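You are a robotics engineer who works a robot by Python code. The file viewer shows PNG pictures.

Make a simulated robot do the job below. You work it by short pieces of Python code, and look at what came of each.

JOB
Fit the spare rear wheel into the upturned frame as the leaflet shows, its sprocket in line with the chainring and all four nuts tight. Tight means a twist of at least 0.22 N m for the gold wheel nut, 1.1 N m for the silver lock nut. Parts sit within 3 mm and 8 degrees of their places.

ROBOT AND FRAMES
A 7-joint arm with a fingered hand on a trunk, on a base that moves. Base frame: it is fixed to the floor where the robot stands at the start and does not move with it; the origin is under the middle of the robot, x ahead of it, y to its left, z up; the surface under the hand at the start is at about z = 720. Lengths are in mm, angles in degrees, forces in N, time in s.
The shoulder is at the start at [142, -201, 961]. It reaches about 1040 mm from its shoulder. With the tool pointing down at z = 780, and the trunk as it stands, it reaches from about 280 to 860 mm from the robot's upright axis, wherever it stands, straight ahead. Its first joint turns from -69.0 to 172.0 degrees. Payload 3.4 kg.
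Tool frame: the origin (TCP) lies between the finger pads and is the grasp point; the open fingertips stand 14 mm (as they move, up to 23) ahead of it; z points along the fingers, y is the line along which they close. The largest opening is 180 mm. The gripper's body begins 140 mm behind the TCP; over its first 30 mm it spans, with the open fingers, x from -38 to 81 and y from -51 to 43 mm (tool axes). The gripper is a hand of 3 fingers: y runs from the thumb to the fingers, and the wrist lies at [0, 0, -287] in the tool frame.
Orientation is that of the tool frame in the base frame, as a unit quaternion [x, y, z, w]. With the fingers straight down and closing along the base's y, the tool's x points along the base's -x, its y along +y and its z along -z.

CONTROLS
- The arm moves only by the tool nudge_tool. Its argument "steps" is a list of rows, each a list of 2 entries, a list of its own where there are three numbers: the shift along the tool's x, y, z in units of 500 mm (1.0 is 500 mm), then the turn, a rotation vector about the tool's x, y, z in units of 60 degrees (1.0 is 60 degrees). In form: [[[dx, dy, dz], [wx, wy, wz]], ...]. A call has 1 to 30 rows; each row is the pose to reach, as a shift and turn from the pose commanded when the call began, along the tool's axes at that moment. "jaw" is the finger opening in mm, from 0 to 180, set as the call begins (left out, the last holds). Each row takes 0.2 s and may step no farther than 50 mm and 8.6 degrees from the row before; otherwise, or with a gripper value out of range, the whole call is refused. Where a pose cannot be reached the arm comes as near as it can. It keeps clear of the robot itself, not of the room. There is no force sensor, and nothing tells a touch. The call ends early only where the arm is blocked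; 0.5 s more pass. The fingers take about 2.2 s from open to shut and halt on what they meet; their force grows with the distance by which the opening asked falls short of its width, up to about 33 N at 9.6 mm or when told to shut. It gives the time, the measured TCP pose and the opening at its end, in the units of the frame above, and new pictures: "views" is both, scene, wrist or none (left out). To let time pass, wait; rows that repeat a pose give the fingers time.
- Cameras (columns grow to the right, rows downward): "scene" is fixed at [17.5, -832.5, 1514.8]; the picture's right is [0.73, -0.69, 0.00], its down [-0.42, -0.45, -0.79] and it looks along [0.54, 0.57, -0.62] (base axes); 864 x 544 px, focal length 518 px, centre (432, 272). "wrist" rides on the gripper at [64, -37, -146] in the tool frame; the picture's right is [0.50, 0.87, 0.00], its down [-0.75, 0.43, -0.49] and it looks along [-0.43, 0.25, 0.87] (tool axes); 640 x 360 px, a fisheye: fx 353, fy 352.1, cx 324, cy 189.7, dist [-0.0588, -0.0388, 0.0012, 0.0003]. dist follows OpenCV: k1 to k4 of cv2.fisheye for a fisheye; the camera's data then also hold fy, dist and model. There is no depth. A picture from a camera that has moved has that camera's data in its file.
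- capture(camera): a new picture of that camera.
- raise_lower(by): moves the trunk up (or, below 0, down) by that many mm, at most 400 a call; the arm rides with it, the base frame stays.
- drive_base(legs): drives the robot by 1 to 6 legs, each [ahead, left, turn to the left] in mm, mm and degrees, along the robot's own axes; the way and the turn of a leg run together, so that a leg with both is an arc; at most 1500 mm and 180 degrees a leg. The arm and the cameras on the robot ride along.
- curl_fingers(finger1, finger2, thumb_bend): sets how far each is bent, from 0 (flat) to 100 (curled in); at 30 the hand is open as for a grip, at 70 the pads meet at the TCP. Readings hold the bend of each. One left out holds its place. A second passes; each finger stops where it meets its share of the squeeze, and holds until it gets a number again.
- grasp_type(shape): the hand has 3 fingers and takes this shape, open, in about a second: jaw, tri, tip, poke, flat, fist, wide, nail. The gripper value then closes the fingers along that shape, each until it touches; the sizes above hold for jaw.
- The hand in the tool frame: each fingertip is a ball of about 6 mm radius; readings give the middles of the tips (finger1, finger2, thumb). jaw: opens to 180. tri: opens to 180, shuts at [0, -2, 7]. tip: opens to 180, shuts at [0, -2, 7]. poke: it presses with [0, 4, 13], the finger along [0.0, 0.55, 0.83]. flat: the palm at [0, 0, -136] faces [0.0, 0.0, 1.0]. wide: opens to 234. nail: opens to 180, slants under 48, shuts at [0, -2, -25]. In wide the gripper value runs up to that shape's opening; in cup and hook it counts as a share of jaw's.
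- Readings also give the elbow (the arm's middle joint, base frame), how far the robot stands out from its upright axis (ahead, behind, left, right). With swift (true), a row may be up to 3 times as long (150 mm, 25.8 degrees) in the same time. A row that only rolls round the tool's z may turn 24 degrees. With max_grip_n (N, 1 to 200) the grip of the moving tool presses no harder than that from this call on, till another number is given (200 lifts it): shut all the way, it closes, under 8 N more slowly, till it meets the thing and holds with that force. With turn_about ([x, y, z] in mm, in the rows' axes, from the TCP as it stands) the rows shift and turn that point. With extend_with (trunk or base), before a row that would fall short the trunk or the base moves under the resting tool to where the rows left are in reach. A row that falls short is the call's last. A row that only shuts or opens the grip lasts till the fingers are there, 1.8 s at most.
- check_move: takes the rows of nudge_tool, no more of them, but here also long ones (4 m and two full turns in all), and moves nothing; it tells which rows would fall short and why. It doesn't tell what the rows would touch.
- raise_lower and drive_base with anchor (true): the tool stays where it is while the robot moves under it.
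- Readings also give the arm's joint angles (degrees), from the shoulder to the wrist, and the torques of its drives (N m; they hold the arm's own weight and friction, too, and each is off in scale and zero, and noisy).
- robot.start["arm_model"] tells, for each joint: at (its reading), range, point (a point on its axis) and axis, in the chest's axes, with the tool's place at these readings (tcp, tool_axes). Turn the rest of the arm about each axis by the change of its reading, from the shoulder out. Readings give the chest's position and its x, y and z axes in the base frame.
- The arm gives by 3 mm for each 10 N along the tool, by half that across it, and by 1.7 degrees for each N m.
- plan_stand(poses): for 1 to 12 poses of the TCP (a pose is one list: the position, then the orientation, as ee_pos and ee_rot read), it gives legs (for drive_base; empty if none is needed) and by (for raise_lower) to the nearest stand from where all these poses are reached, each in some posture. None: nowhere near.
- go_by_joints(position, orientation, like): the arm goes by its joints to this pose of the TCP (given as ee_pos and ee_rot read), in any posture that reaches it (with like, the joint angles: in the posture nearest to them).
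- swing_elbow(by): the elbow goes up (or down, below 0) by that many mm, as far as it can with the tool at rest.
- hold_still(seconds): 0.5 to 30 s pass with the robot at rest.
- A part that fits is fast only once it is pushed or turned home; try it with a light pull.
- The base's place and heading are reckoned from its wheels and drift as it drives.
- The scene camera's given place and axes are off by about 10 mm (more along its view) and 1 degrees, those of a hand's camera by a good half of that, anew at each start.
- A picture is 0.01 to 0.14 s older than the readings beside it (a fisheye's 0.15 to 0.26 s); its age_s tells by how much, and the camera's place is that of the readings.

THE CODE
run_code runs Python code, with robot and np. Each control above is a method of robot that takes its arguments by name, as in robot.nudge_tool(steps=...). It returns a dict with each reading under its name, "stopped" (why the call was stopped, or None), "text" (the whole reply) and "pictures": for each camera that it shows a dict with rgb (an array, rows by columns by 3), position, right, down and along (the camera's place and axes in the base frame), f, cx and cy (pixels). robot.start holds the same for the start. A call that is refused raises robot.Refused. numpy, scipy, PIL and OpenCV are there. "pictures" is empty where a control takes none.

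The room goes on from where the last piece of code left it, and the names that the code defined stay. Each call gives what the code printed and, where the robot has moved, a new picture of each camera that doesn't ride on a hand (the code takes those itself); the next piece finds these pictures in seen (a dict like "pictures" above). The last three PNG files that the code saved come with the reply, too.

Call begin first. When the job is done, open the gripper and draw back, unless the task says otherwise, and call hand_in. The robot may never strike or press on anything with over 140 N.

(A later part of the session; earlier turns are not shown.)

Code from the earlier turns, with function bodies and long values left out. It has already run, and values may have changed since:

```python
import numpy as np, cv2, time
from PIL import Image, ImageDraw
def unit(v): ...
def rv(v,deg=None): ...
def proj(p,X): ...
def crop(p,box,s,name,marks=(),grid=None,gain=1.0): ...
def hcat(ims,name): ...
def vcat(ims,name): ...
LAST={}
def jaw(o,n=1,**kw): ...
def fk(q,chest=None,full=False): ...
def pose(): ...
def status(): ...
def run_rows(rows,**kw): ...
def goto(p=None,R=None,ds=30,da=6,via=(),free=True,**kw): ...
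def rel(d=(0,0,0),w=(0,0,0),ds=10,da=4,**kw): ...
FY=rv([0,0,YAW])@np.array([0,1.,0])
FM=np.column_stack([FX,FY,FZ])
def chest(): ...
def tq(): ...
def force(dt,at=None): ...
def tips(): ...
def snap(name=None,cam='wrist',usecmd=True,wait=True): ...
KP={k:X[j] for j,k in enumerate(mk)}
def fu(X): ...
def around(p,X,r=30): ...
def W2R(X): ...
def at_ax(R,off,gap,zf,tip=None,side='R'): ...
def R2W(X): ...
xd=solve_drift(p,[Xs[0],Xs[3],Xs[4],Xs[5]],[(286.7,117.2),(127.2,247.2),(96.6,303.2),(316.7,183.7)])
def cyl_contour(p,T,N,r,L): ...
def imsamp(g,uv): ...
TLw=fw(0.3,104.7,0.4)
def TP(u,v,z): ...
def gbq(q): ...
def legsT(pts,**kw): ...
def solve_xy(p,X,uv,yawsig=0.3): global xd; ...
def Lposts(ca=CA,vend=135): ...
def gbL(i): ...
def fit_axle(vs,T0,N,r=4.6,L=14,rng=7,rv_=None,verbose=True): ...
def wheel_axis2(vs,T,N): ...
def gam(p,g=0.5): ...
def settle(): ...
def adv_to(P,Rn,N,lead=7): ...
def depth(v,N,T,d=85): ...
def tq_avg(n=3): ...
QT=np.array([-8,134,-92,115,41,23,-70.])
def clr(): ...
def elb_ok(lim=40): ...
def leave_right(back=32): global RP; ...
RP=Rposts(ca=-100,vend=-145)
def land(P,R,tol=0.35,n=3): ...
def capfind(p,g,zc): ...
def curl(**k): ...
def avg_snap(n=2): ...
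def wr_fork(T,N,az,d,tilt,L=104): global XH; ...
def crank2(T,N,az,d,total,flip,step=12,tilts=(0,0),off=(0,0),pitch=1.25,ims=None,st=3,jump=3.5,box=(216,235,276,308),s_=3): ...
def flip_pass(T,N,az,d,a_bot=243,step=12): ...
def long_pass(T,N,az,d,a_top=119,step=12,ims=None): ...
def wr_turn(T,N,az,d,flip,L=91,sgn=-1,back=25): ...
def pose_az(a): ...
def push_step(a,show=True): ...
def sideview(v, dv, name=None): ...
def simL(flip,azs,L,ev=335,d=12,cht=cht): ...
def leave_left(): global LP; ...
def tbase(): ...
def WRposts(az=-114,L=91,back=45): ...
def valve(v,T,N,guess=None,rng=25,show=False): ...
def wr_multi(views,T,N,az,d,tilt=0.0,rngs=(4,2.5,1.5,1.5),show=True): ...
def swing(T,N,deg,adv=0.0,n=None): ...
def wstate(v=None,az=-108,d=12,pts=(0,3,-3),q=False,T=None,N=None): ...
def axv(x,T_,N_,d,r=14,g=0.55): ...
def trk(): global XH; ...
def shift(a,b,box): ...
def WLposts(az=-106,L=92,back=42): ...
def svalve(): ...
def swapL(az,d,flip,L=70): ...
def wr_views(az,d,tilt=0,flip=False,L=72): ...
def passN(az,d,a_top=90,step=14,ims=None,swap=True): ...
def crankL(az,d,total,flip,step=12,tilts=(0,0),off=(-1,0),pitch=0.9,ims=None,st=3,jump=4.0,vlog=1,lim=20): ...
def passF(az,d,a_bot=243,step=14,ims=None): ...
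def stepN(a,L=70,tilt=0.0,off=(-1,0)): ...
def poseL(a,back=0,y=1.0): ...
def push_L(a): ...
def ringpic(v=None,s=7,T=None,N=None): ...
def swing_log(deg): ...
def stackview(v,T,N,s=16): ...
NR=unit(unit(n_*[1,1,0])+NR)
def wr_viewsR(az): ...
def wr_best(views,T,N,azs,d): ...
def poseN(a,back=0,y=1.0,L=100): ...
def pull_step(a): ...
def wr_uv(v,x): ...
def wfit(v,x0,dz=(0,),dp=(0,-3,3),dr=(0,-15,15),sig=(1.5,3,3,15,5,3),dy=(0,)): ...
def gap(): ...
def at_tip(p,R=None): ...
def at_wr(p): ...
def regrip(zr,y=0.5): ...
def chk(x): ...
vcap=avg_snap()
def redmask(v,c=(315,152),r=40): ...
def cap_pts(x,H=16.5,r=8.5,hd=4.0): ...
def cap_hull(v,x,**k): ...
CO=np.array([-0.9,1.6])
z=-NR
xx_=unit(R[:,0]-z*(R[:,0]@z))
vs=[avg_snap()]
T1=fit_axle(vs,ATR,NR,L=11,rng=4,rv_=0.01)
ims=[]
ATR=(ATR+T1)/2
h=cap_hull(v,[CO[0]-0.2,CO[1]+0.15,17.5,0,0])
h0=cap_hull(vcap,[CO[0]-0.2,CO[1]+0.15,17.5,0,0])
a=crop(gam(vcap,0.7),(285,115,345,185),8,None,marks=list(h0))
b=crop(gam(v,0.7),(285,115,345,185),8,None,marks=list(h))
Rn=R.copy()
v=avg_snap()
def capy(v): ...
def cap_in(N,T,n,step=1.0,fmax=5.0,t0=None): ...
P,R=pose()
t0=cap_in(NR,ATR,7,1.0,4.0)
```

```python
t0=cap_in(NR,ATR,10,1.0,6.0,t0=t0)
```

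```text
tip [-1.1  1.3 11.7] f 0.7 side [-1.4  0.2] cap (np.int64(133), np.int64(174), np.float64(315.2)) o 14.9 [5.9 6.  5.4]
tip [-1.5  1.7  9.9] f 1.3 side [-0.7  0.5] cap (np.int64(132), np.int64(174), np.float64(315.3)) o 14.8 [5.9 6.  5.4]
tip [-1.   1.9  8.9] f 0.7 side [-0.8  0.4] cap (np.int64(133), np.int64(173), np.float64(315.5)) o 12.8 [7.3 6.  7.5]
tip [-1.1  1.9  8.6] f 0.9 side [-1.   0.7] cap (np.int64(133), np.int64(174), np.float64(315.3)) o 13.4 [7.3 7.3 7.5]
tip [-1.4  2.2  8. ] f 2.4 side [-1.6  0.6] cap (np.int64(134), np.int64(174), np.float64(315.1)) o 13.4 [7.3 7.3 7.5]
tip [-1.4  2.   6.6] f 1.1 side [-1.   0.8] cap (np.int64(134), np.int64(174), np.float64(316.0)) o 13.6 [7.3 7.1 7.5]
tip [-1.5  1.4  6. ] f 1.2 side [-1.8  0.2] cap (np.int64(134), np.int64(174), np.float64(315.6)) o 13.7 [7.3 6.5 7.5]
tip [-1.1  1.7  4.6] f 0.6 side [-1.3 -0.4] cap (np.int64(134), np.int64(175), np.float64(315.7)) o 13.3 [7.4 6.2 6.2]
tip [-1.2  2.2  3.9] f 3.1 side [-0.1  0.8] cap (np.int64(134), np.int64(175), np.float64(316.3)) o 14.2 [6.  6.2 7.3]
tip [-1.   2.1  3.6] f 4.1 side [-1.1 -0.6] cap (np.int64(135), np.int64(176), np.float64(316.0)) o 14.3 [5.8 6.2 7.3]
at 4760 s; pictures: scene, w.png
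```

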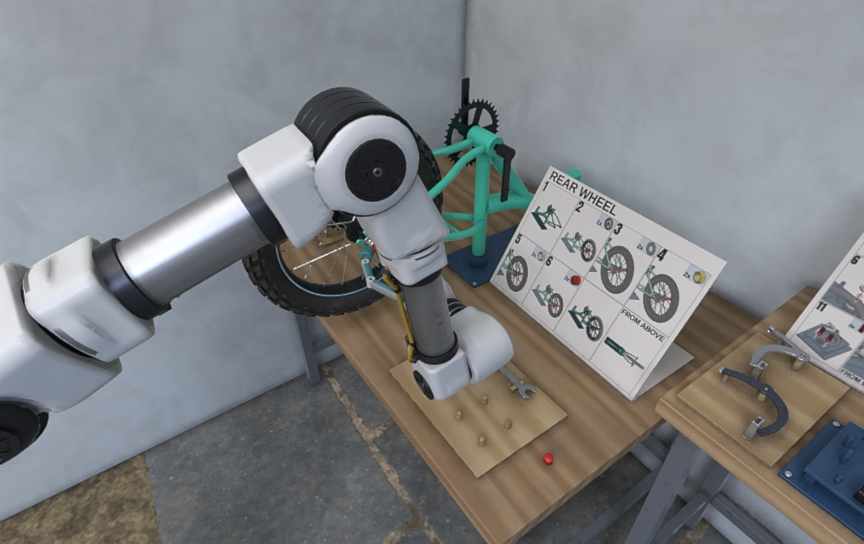

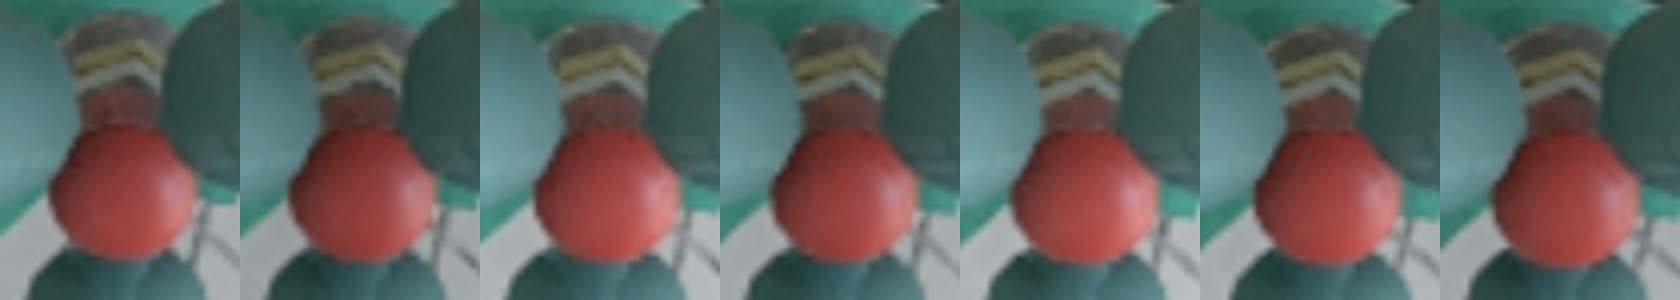

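```python
rel(NR*0.8); jaw(34); P,R=pose(); run_rows([(P+NR*k,R) for k in (4,10,18,28)]); v=avg_snap()
sv0=stackview(v,ATR+NR*8,NR,s=14); a=crop(gam(v,0.7),around(v,ATR-NR*5,32),7,None)
jaw(0,1,max_grip_n=10); print(np.round(tips(),1))
P,R=pose(); c=tips()[:,:2].mean(0); adv_to(at_ax(R,c,1.5,19.5,tip=ATR),R,NR,lead=5)
t0=tq_avg()
for i in range(10):
    rel(-NR*1.0); v=snap(); f=force(tq()-t0); print(np.round(v['R'].T@(ATR-v['P']),1),'f %.1f'%(f@NR),np.round(tips()[:,2],1),LAST['opening'])
    if f@NR>14: break
P,R=pose(); run_rows([(P+NR*k,R) for k in (2,5,10,16)]); jaw(34); P,R=pose(); goto(at_ax(R,CO,0,32.4,tip=ATR),R,ds=4,free=False); v=avg_snap()
hcat([a,sv0,crop(gam(v,0.7),around(v,ATR-NR*5,32),7,None),stackview(v,ATR+NR*8,NR,s=14)],'w.png')
```

```text
[[ 4.3  3.   8.3]
 [-4.3  3.2  8.6]
 [ 0.7 -2.9  8.4]]
[ 0.7  1.6 20.7] f -0.1 [8.3 8.6 8.4] 0.2
[ 0.5  0.9 19. ] f 2.8 [8.3 8.6 8.4] 0.2
[ 0.4  1.  18.5] f 4.3 [8.3 8.6 8.4] 0.2
[ 0.3  1.7 19.7] f 6.7 [6.8 8.1 8.4] 0.2
[ 0.3  1.7 19.7] f 6.4 [6.8 8.1 8.4] 0.2
[ 0.5  1.9 19.5] f 10.9 [6.8 8.3 8.4] 0.2
[ 0.4  1.9 19.4] f 11.0 [6.8 8.2 8.4] 0.2
[ 0.4  1.8 19.3] f 13.6 [6.8 8.2 8.4] 0.2
[ 0.4  1.8 19.3] f 13.8 [6.8 8.2 8.4] 0.2
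[ 0.4  0.5 19.3] f 16.0 [6.8 8.2 8.4] 0.2
at 4782 s; pictures: scene, w.png
```

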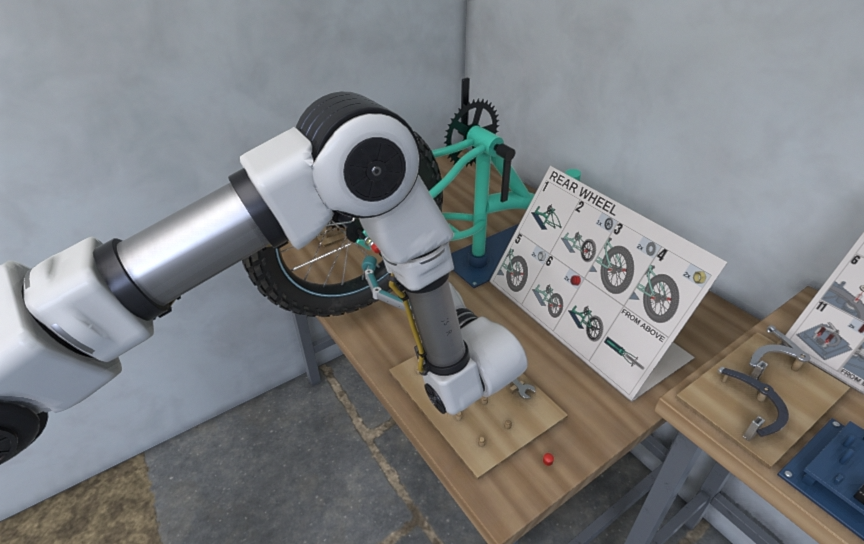

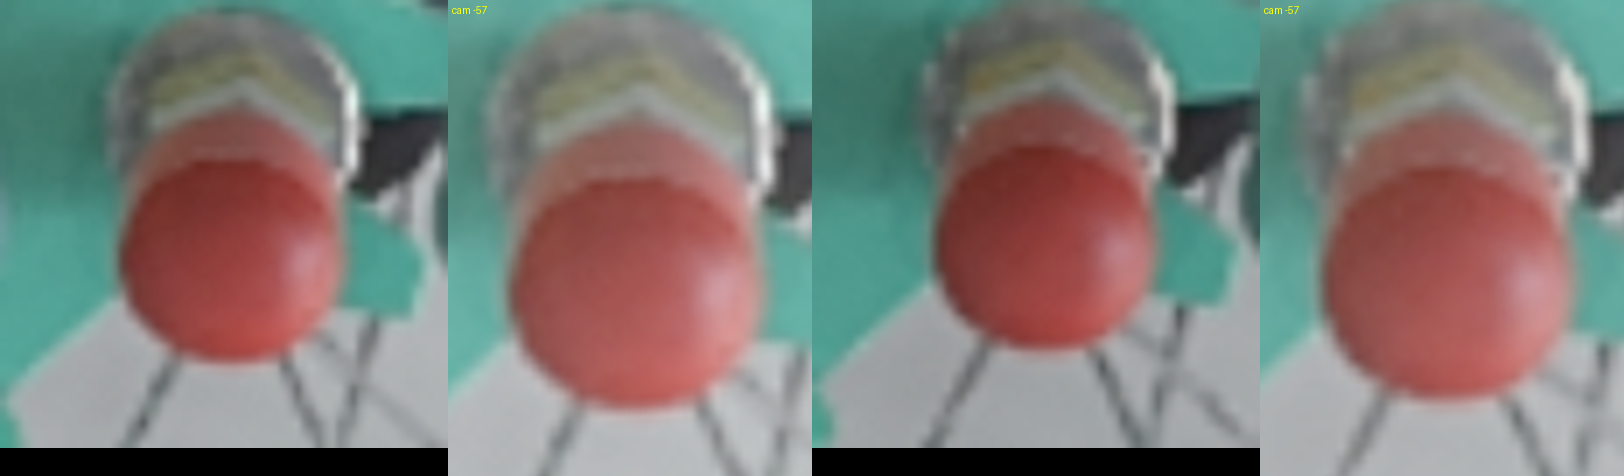

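```python
v_before=v
P,R=pose(); adv_to(at_ax(R,[-0.6,1.5],0,3.0,tip=ATR),R,NR,lead=8); jaw(0,1,max_grip_n=6); print(np.round(tips(),1),LAST['opening'])
t0=tq_avg(); ims=[]
for i in range(4):
    v=snap() if i==0 else v
    if i==0: print('start',np.round(v['R'].T@(ATR-v['P']),1),capy(v)); ims.append(crop(gam(v,0.7),(285,110,345,185),4,None))
    rel(NR*1.0); v=snap(); f=force(tq()-t0); print(np.round(v['R'].T@(ATR-v['P']),1),'f %.1f'%(f@NR),capy(v),LAST['opening']); ims.append(crop(gam(v,0.7),(285,110,345,185),4,None))
    if f@NR<-3.5: break
jaw(34); P,R=pose(); goto(at_ax(R,CO,0,32.4,tip=ATR),R,ds=5,free=False); v=avg_snap()
hcat(ims+[stackview(v_before,ATR+NR*8,NR,s=10),stackview(v,ATR+NR*8,NR,s=10)],'w.png')
```

```text
[[ 10.    6.9   6.7]
 [-11.1   6.1   6.9]
 [  0.6 -10.3   7.4]] 12.0
start [-0.3  2.   2.6] (np.int64(135), np.int64(177), np.float64(316.5))
[-0.4  2.1  3.1] f -1.2 (np.int64(135), np.int64(177), np.float64(316.9)) 12.0
[-0.5  2.1  3.6] f -3.2 (np.int64(135), np.int64(176), np.float64(316.7)) 11.4
[-0.5  2.4  3.1] f -3.2 (np.int64(135), np.int64(176), np.float64(316.9)) 11.4
[0.1 2.2 4.3] f -6.0 (np.int64(134), np.int64(176), np.float64(317.0)) 11.3
at 4793 s; pictures: scene, w.png
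```

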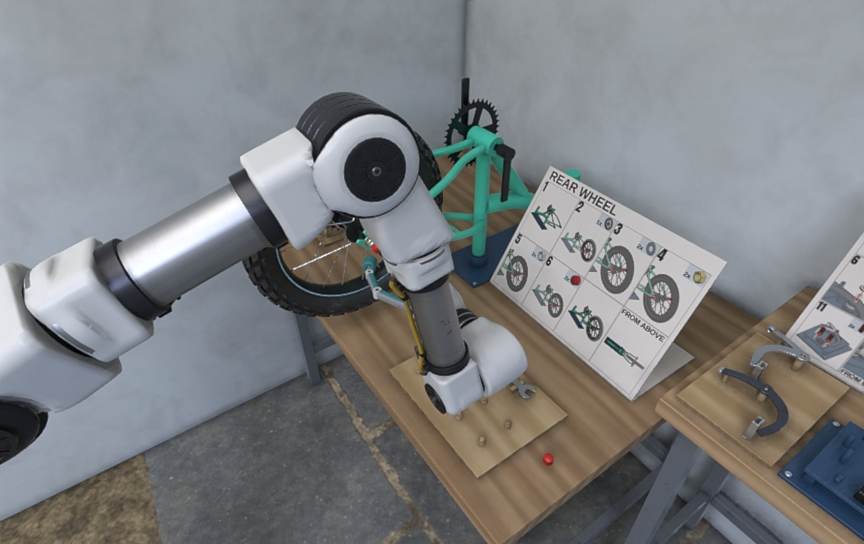

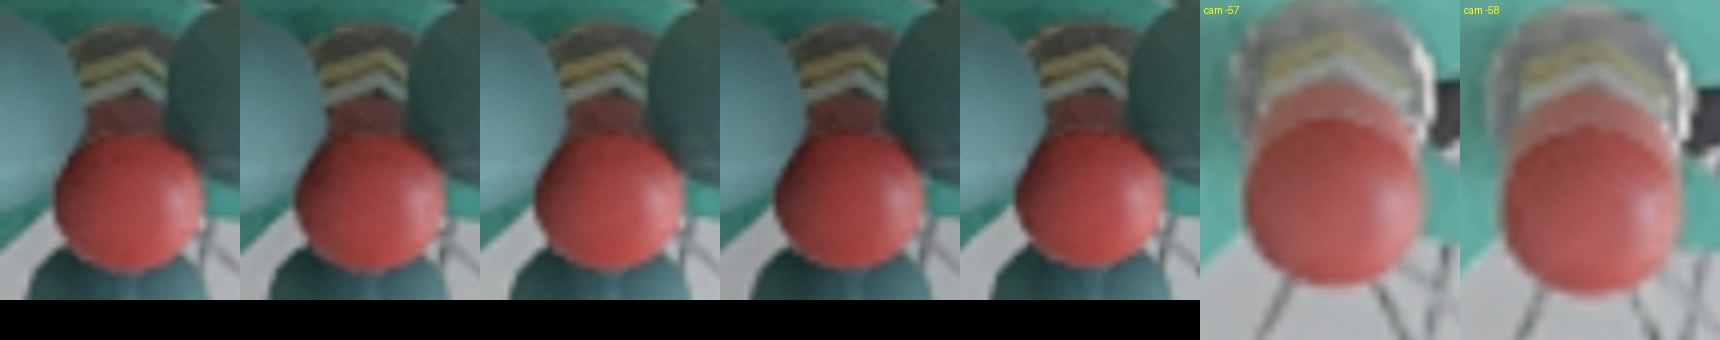

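```python
leave_right(back=12)
g=TP(83,-492,728.5); P,R=pose()
goto(g+[0,0,95],RP[0][2],ds=30,free=False); status(); jaw(32)
ims=[]
for dz in (60,36):
    goto(g+[0,0,dz],RP[0][2],ds=10,free=False); v=avg_snap()
    p,c=capfind(v,g,728.5); print(np.round(p,1),np.round(c,1),np.round(v['R'].T@(p-v['P']),1))
    ims.append(crop(gam(v,0.8),(160,20,480,280),2.2,None,marks=[c]))
hcat(ims,'w.png')
```

```text
[   0.1 -149.9   -1.3]
t 4797.6 pos [ 407.3 -398.7  935. ] z [ 0.21  0.82 -0.53] y [-0.72 -0.24 -0.65] dev [ 1.06 -0.71 -0.07] [ 0.06  0.02 -0.21] open 33.4 q [17.8, 130.1, -110.6, 110.4, 70.0, 65.8, -121.1] elbow [153.6, -553.8, 1398.0]
t 4799.0 pos [ 399.1 -448.6  875.7] z [ 0.11  0.46 -0.88] y [-0.79 -0.5  -0.36] dev [ 0.02 -0.87  0.63] [ 0.17  0.01 -0.17] open 33.4 q [13.6, 134.3, -103.4, 109.9, 49.6, 38.9, -101.3] elbow [141.2, -533.1, 1426.9]
t 4801.0 pos [ 396.2 -484.   810.9] z [ 0. -0. -1.] y [-0.81 -0.59  0.  ] dev [ 0.67 -1.09  0.83] [-0.15 -0.05 -0.1 ] open 33.4 q [9.0, 127.9, -92.1, 97.5, -5.7, 30.1, -45.0] elbow [176.4, -513.4, 1393.3]
t 4803.1 pos [ 412.2 -717.6  823.2] z [-0.  0. -1.] y [-0.81 -0.59  0.  ] dev [-0.86 -1.66 -0.37] [0.21 0.15 0.05] open 33.4 q [36.3, 127.3, -127.7, 77.9, 0.2, 42.8, -70.5] elbow [151.0, -619.7, 1355.1]
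[ 412.9 -717.   728.5] [316.7 116.5] [ 1.3  0.9 59.8]
[ 413.1 -716.6  728.5] [317.7 129.3] [ 1.9  1.4 35.9]
at 4809 s; pictures: scene, w.png
```

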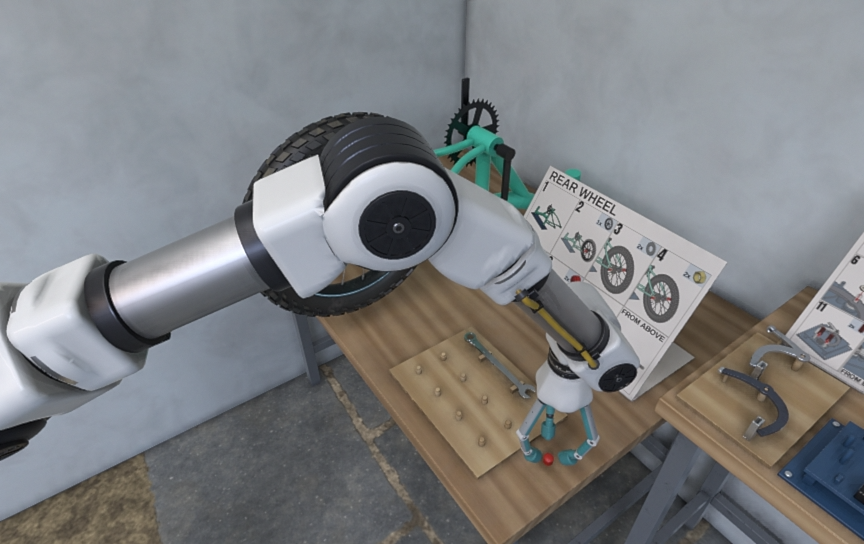

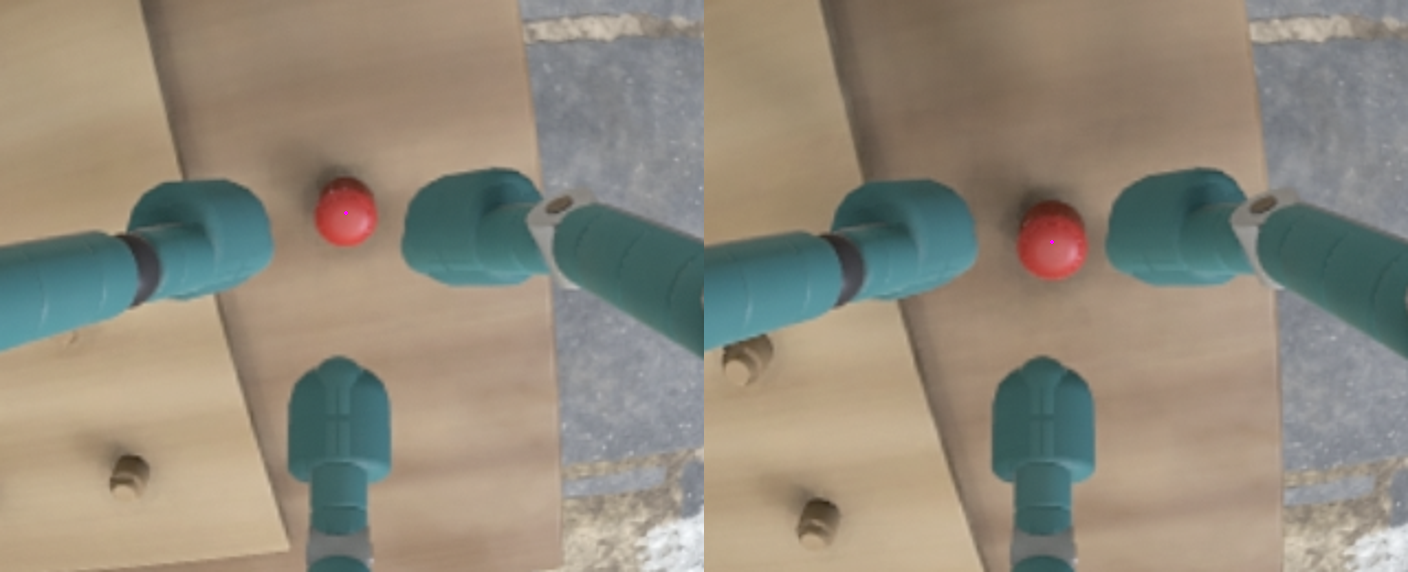

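```python
Rk=RP[0][2]; tgt=np.array([p[0],p[1],737.5])-Rk@np.array([-0.6,1.2,0])
land(tgt,Rk)
v=snap(); a=crop(gam(v,0.8),(220,70,420,250),2.5,None)
jaw(0,1,max_grip_n=6); print(np.round(tips(),1),LAST['opening'])
v=snap(); print('TCP z',v['P'][2]); ZC=v['P'][2]-720
P,R=pose(); run_rows([(P+[0,0,k],R) for k in (3,8,16,26,40)]); print(np.round(tips(),1),LAST['opening'])
vcap=avg_snap(); h=cap_hull(vcap,[-1.1,1.75,17.5,0,0]); hcat([a,crop(gam(vcap,0.8),(220,70,420,250),2.5,None),crop(gam(vcap,0.7),(285,115,345,185),8,None,marks=list(h))],'w.png'); print(capy(vcap))
print(QT)
```

```text
landed off by [-0.2 -2.1 -0.3]
[[ 10.2   6.2   7.3]
 [ -9.7   5.7   7.2]
 [  0.5 -14.    6.9]] 15.6
TCP z 737.2958024661137
[[  8.5   5.6   7.1]
 [ -9.7   5.7   7.2]
 [  0.5 -14.    6.9]] 15.0
(np.int64(129), np.int64(171), np.float64(308.8))
[ -8. 134. -92. 115.  41.  23. -70.]
at 4819 s; pictures: scene, w.png
```

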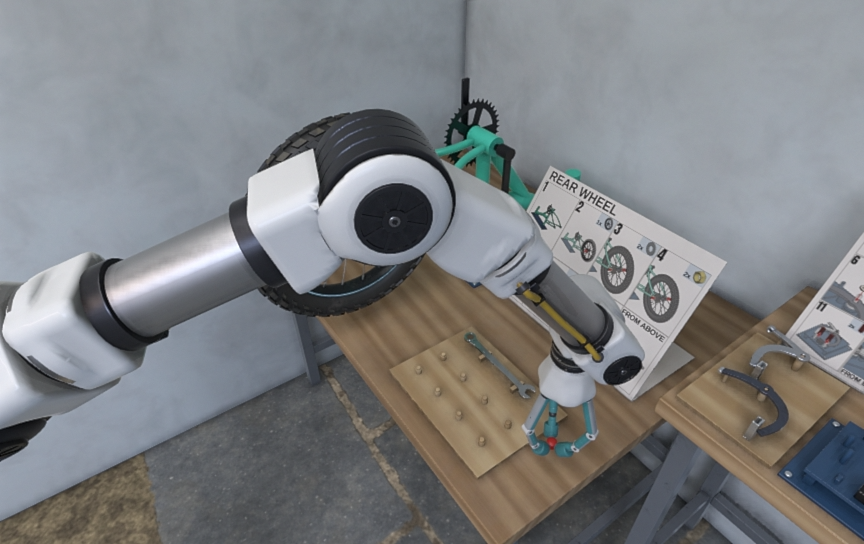

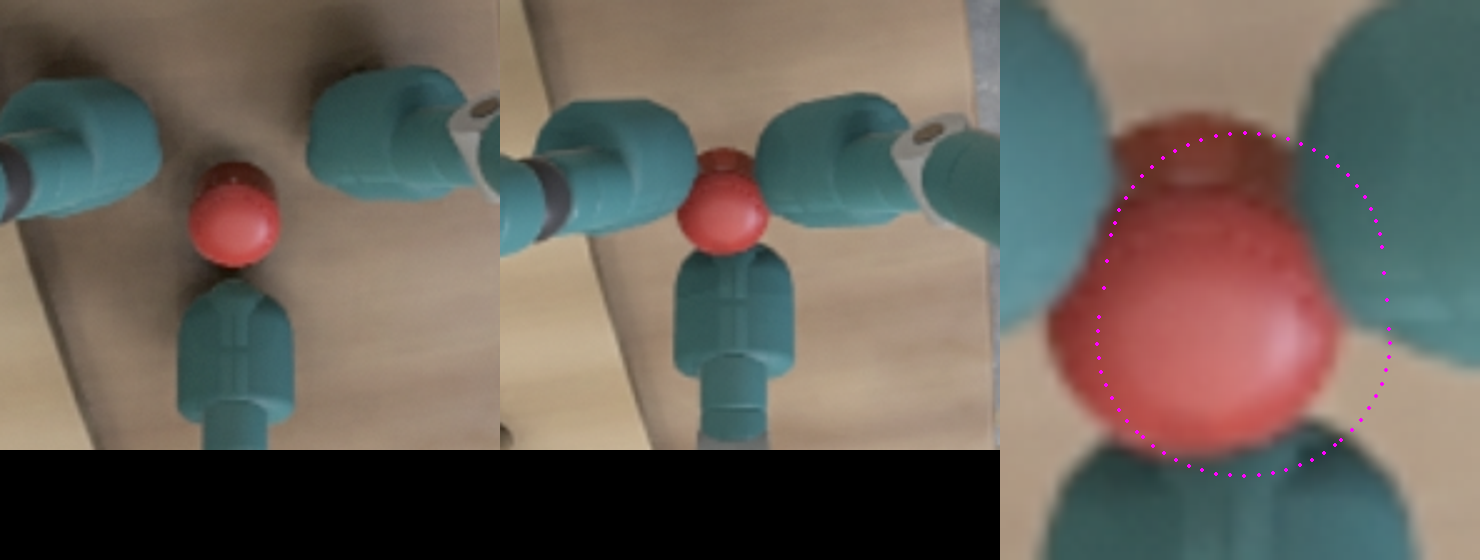

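```python
CO=np.array([-1.2,-1.5])
P,R=pose(); goto([P[0],P[1],820],R,ds=20,free=False); goto(RP[0][1]+[0,0,10],RP[0][2],ds=30,free=False)
print('QT pose',np.round(fu(R2W(fk(QT,chest())[0]))), np.round(fk(QT,chest())[0]))
gbq(QT); print(np.round(tips(),1),LAST['opening'],tbase())
r=legsT([(-1085,tbase()[1]),(-1085,178)]); print(r['stopped']); print(np.round(tips(),1),LAST['opening'])
v=snap(); hcat([crop(gam(v,0.8),(0,0,640,360),1.5,None)],'w.png'); print(capy(v))
```

```text
QT pose [ -25. -309. -150.] [ 352. -512.  819.]
t 4825.5 pos [ 352.8 -513.4  820. ] z [ 0.03  0.01 -1.  ] y [-0.95 -0.3  -0.03] dev [ 1.1  -0.92  0.58] [ 0.22 -0.18 -0.01] open 15.7 q [-4.2, 134.2, -94.3, 115.4, 37.7, 21.8, -68.5] elbow [159.3, -453.2, 1427.3]
[[ 10.3   5.5   7.2]
 [ -9.5   4.4   6.9]
 [ -0.5 -13.9   6.2]] 15.7 [-723.7 -391.2]
base [-565.4, 221.7, 77.1] None
true base [-1091.5   183.2    82.4]
None
[[ 10.3   5.5   7.2]
 [ -9.5   4.4   6.9]
 [ -0.5 -13.9   6.2]] 15.7
(np.int64(130), np.int64(170), np.float64(308.4))
at 4832 s; pictures: scene, w.png
```

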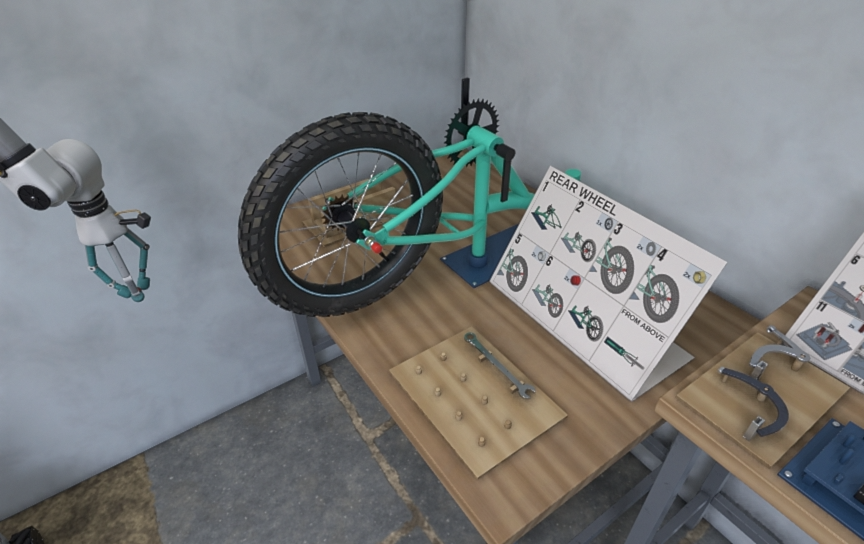

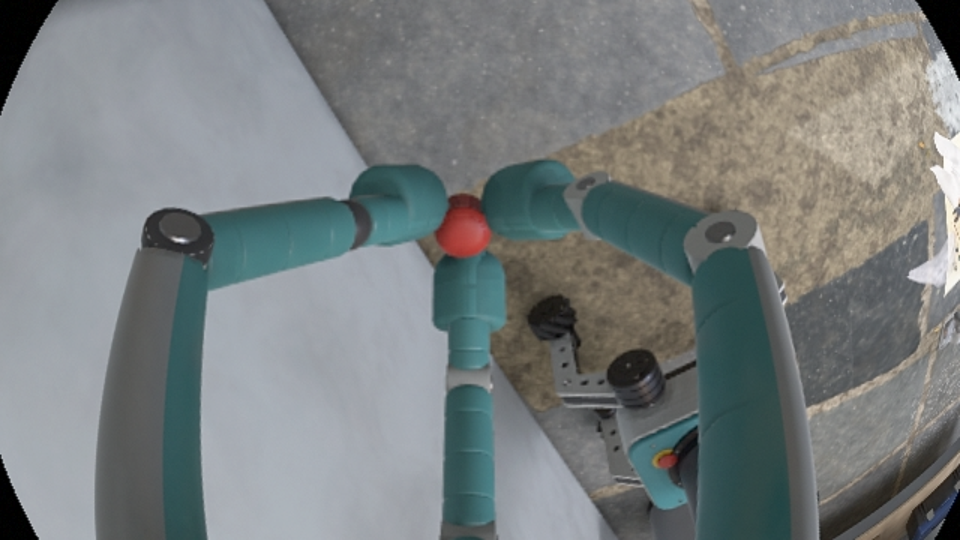

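```python
r=legsT([(-710,178)]); print(r['stopped']); settle(); print(np.round(tips(),1),LAST['opening'])
v=avg_snap(); uv=proj(v,W2R(KP['standc'])); print(uv)
hcat([crop(gam(v,0.8),(0,0,640,360),2,None,marks=[uv])],'w.png'); status()
```

```text
base [-202.2, 123.4, 76.8] None
true base [-716.2  174.9   82. ]
None
settle dev [-6.1   0.87  4.3 ]
[[  8.6   4.7   7.4]
 [ -9.5   4.4   6.9]
 [  0.2 -14.2   6.9]] 15.1
[227.61  60.  ]
t 4838.2 pos [492.6  26.2 831.9] z [ 0.03  0.01 -1.  ] y [-0.96 -0.29 -0.03] dev [-0.55 -0.35  0.08] [-0.03  0.06 -0.01] open 15.1 q [-5.4, 136.0, -94.0, 115.9, 36.9, 23.2, -67.4] elbow [298.8, 94.7, 1433.0]
at 4838 s; pictures: scene, w.png
```

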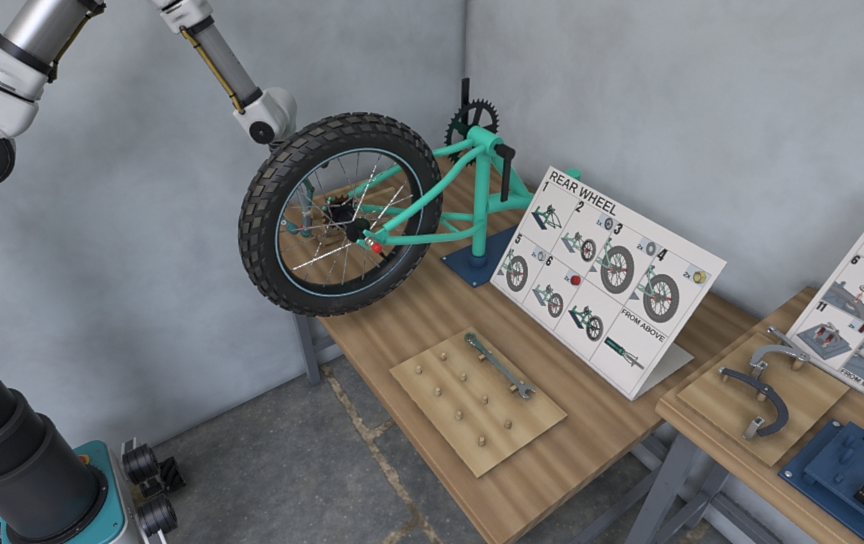

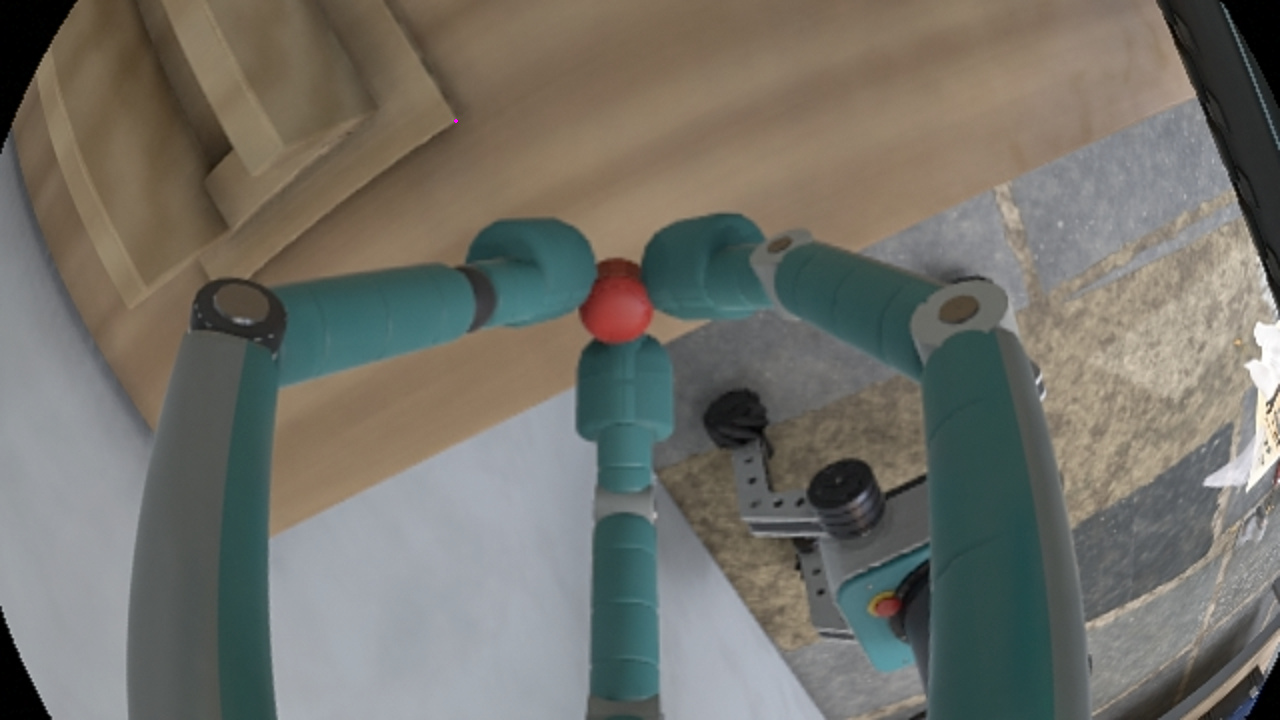

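```python
solve_xy(v,[KP['standc']],[(228,60.5)],yawsig=0.2)
LP=Lposts(ca=-60,vend=148)
for i in range(4):
    gbL(i); clr()
print(np.round(tips(),1),LAST['opening'])
NL=unit(rv(xd[3:]).T@FY); ATL=W2R(TLw); v=avg_snap(); print(np.round(v['R'].T@(ATL-v['P']),1))
P_,n_=cyl_contour(v,ATL,NL,4.6,11); hcat([crop(gam(v,0.7),(100,0,540,360),1.5,None),crop(gam(v,0.6),around(v,ATL-NL*3,36),7,None,marks=list(proj(v,P_)[::2]))],'w.png')
```

```text
drift [11.76 94.67  0.   -0.   -0.    5.25] res [0.]
t 4839.9 pos [496.5  10.1 800. ] z [ 0.   -0.01 -1.  ] y [-0.96 -0.28  0.  ] dev [0.27 0.81 0.  ] [-0.32 -0.05 -0.  ] open 15.1 q [-5.8, 130.8, -94.7, 112.2, 36.9, 23.1, -66.9] elbow [315.5, 85.8, 1406.6]
{'palm': (75, 'wheel'), 'cam': (75, 'wheel'), 'fing': (52, 'stand'), 'upper': (228, 'wall'), 'elbow': (184, 'wall'), 'fore': (122, 'wheel'), 'wrist': (100, 'wheel')} elbow [-204.  263.  437.]
t 4842.1 pos [479.4 -14.3 863.9] z [-0.1  -0.4  -0.91] y [-0.95 -0.23  0.2 ] dev [-0.64  0.21 -1.1 ] [-0.04  0.05 -0.15] open 15.0 q [-9.3, 136.4, -83.6, 101.9, -23.9, 38.1, -5.1] elbow [297.9, 117.4, 1428.9]
{'palm': (128, 'wheel'), 'cam': (117, 'wheel'), 'fing': (33, 'wheel'), 'upper': (202, 'wall'), 'elbow': (157, 'wall'), 'fore': (179, 'wall'), 'wrist': (138, 'wall')} elbow [-228.  289.  459.]
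t 4843.8 pos [475.2 -53.9 924.8] z [-0.2  -0.79 -0.58] y [-0.91 -0.07  0.41] dev [-0.08  0.64 -0.2 ] [ 0.23  0.01 -0.21] open 15.0 q [-14.0, 130.0, -66.2, 90.3, -56.2, 71.0, 22.3] elbow [330.8, 132.3, 1395.9]
{'palm': (101, 'wall'), 'cam': (160, 'wheel'), 'fing': (46, 'wheel'), 'upper': (183, 'wall'), 'elbow': (139, 'wall'), 'fore': (101, 'wall'), 'wrist': (82, 'wall')} elbow [-200.  312.  426.]
t 4845.6 pos [486.  -74.5 968.3] z [-0.24 -0.97  0.  ] y [-0.84  0.21  0.5 ] dev [ 0.24  0.15 -1.3 ] [-0.15 -0.2   0.13] open 15.9 q [-32.3, 115.1, -43.5, 75.3, -77.7, 105.6, 28.6] elbow [377.1, 140.5, 1281.2]
{'palm': (65, 'wall'), 'cam': (171, 'stand'), 'fing': (70, 'wheel'), 'upper': (160, 'wall'), 'elbow': (117, 'wall'), 'fore': (66, 'wall'), 'wrist': (62, 'wall')} elbow [-157.  331.  312.]
[[  8.7   5.    6. ]
 [ -9.5   4.4   6.9]
 [  0.2 -14.2   6.9]] 15.9
[ 0.8  0.9 43.4]
at 4846 s; pictures: scene, w.png
```

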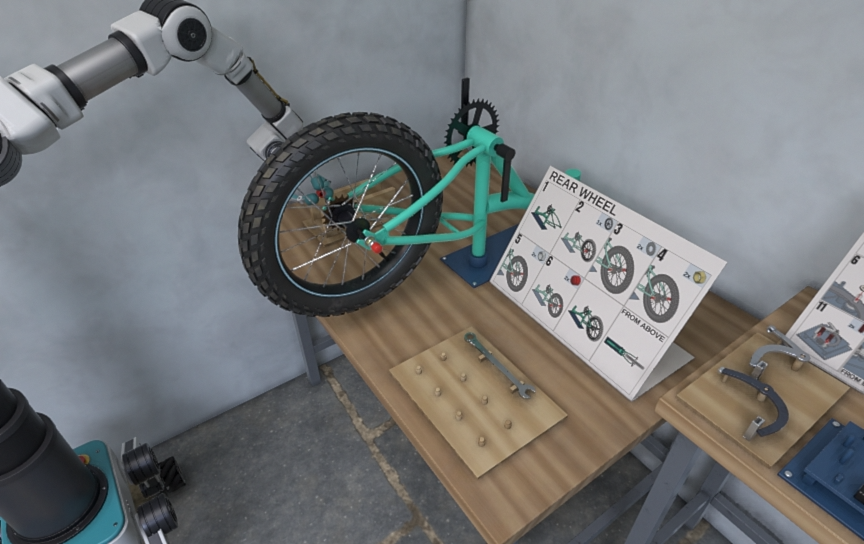

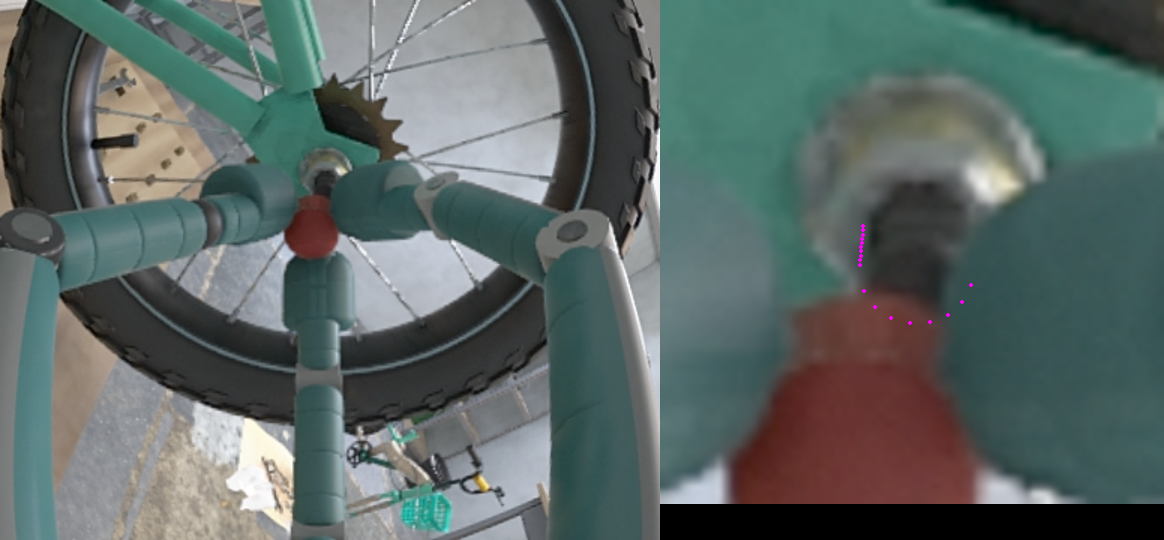

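```python
P,R=pose(); z=-NL; xx_=unit(R[:,0]-z*(R[:,0]@z)); Rn=np.c_[xx_,np.cross(z,xx_),z]; O=CO+[3.5,-2.0]
goto(at_ax(Rn,O,24,17.5,tip=ATL),Rn,ds=6,free=False); vs=[avg_snap()]
for dg in (-55,-55):
    P,R=pose(); run_rows([(at_ax(R@rv([0,0,a]),O,24,17.5,tip=ATL),R@rv([0,0,a])) for a in np.linspace(0,dg,6)[1:]]); vs.append(avg_snap()); print(elb_ok())
status(); T1=fit_axle(vs,ATL,NL,L=11,rng=4,rv_=0.01); T2=fit_axle(vs,ATL,NL,L=11,rng=4,rv_=6)
n2,yw=wheel_axis2(vs,T2,NL); print(NL,n2)
print([round(depth(v,NL,T2)-85-(T2-v['P'])@v['R'][:,2],1) for v in vs])
ims=[]
for v in vs:
    P_,n_=cyl_contour(v,T2,NL,4.6,11); ims.append(crop(gam(v,0.6),around(v,T2-NL*3,30),7,None,marks=list(proj(v,P_)[::2])))
hcat(ims,'w.png')
```

```text
62
65
t 4851.7 pos [487.2 -75.9 972.8] z [-0.24 -0.97  0.  ] y [ 0.74 -0.18  0.64] dev [ 0.42  0.86 -1.21] [-0.07  0.15 -0.12] open 15.3 q [-38.8, 118.9, -44.6, 75.3, -71.6, 100.6, -83.7] elbow [374.1, 170.9, 1285.4]
axle tip [ 474.67 -116.53  970.2 ] moved [-1.    0.07  0.2 ] score 5.76
axle tip [ 472.36 -120.06  969.4 ] moved [-2.76 -3.76 -0.6 ] score 6.17
axis yaw -14.1 pitch -0.0 dist 82.3 res 0.86
[ 0.24  0.97 -0.  ] [ 0.24  0.97 -0.  ]
[np.float64(-2.7), np.float64(-2.9), np.float64(-2.6)]
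at 4852 s; pictures: scene, w.png
```

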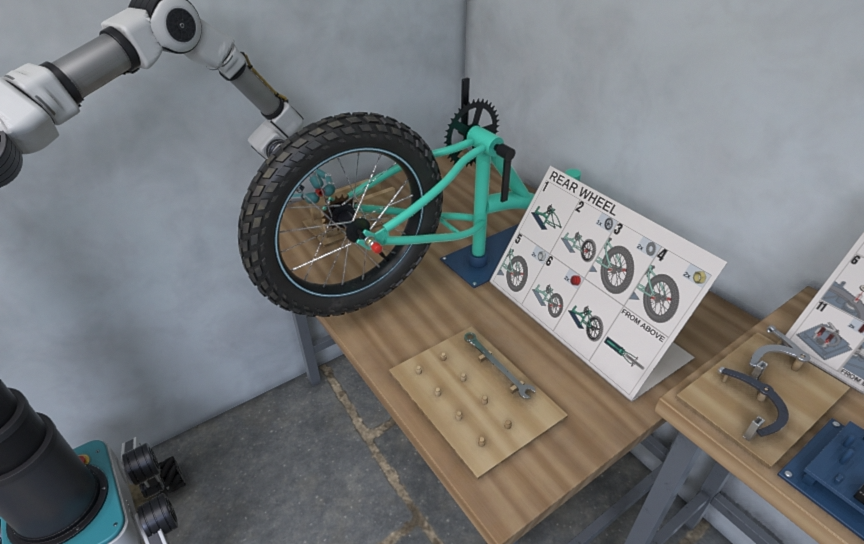

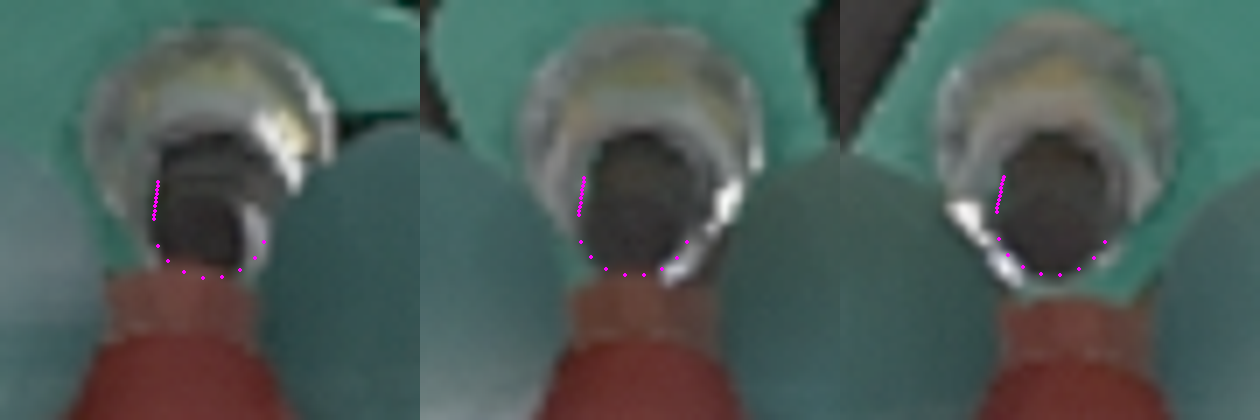

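```python
P,R=pose(); run_rows([(at_ax(R@rv([0,0,a]),O+[1.5,-1],24,17.5,tip=ATL),R@rv([0,0,a])) for a in np.linspace(0,-68,7)[1:]]); vs.append(avg_snap()); print(elb_ok()); status()
T3=fit_axle(vs,T2+NL*2.7,NL,L=11,rng=4,rv_=0.01); T4=fit_axle(vs,T3,NL,L=11,rng=3,rv_=4)
print(np.round((T3-ATL)@FM,2),np.round((T4-ATL)@FM,2)); print([round(depth(v,NL,T4)-85-(T4-v['P'])@v['R'][:,2],1) for v in vs])
rows=[]
for T in (T3,T4):
    ims=[]
    for v in vs:
        P_,n_=cyl_contour(v,T,NL,4.6,11); ims.append(crop(gam(v,0.5),around(v,T3-NL*3,24),7,None,marks=list(proj(v,P_)[::2])))
    rows.append(Image.fromarray(np.hstack([np.array(i)[:330,:330] for i in ims])))
vcat(rows,'w.png')
```

```text
64
t 4854.1 pos [492.5 -77.3 971.5] z [-0.24 -0.97 -0.  ] y [ 0.86 -0.22 -0.47] dev [1.3  0.55 0.26] [ 0.08  0.05 -0.27] open 14.9 q [-36.8, 117.0, -43.7, 74.0, -74.2, 102.6, -151.5] elbow [375.8, 155.1, 1281.1]
axle tip [ 474.36 -117.79  969.4 ] moved [ 1.39 -0.15  0.  ] score 5.81
axle tip [ 472.83 -118.96  969.4 ] moved [-1.33 -1.38  0.  ] score 5.89
[-1.12 -1.22 -0.6 ] [-2.45 -2.61 -0.6 ]
[np.float64(-1.5), np.float64(-1.7), np.float64(-1.4), np.float64(-1.1)]
at 4854 s; pictures: scene, w.png
```

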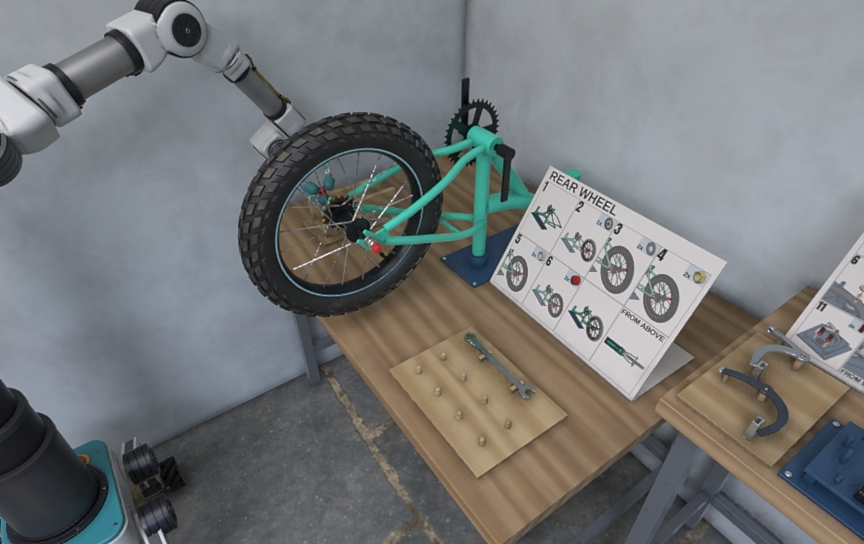

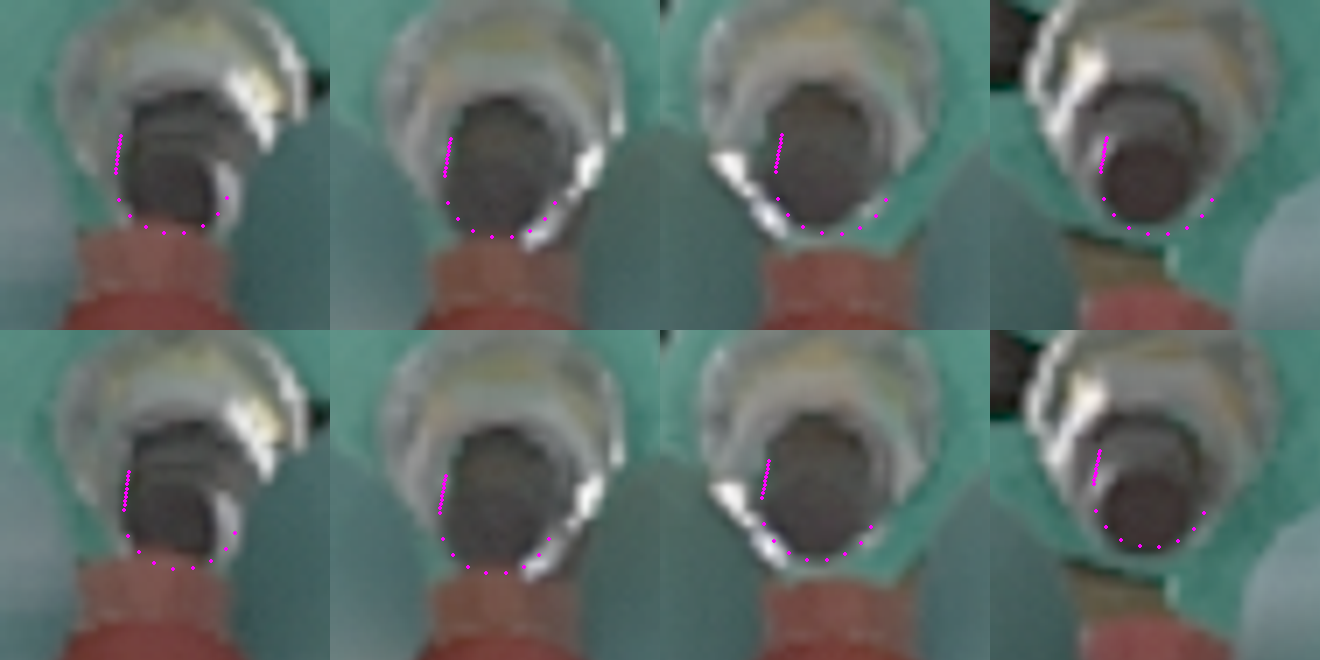

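```python
ATL=T4*0.75+T3*0.25+NL*0.3
P,R=pose(); run_rows([(at_ax(R@rv([0,0,a]),CO,20,17.5,tip=ATL),R@rv([0,0,a])) for a in np.linspace(0,45,5)[1:]]); print(elb_ok())
v=avg_snap()
def cap_fit(v,x0):
    im=v['rgb'].astype(np.float32); red=cv2.GaussianBlur((im[...,0]-0.5*(im[...,1]+im[...,2]))/(im.sum(2)+30),(0,0),0.6)[...,None].repeat(3,2); best=None
    for dx in np.arange(-1.5,1.6,0.15):
        for dy in np.arange(-1.5,1.6,0.15):
            h=cap_hull(v,[x0[0]+dx,x0[1]+dy,17.5,0,0]); c=h.mean(0); n=(h-c)/np.linalg.norm(h-c,axis=1)[:,None]; ok=(h[:,1]>c[1]+4)|(np.abs(h[:,0]-c[0])<7)
            s=(imsamp(red,h-n*1.0)[:,0]-imsamp(red,h+n*1.0)[:,0])[ok].mean()
            if best is None or s>best[0]: best=(s,np.array([x0[0]+dx,x0[1]+dy]))
    return best[1]
CO=cap_fit(v,CO); print('cap',CO,np.round(tips(),1)); h=cap_hull(v,[CO[0],CO[1],17.5,0,0]); a=crop(gam(v,0.6),(280,105,340,180),7,None,marks=list(h))
P,R=pose(); Rn=R.copy(); adv_to(at_ax(Rn,CO,3,17.5,tip=ATL),Rn,NL); v=avg_snap(); print(np.round(v['R'].T@(ATL-v['P']),1))
hcat([a,crop(gam(v,0.6),(280,105,340,180),7,None,marks=list(h))],'w.png')
```

```text
Traceback (most recent call last):
  File "code528", line 2, in <module>
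    P,R=pose(); run_rows([(at_ax(R@rv([0,0,a]),CO,20,17.5,tip=ATL),R@rv([0,0,a])) for a in np.linspace(0,45,5)[1:]]); print(elb_ok())
                ~~~~~~~~^^^^^^^^^^^^^^^^^^^^^^^^^^^^^^^^^^^^^^^^^^^^^^^^^^^^^^^^^^^^^^^^^^^^^^^^^^^^^^^^^^^^^^^^^^^^
Refused: row 1 steps farther than a row can; nothing moved
at 4854 s; pictures: scene
```

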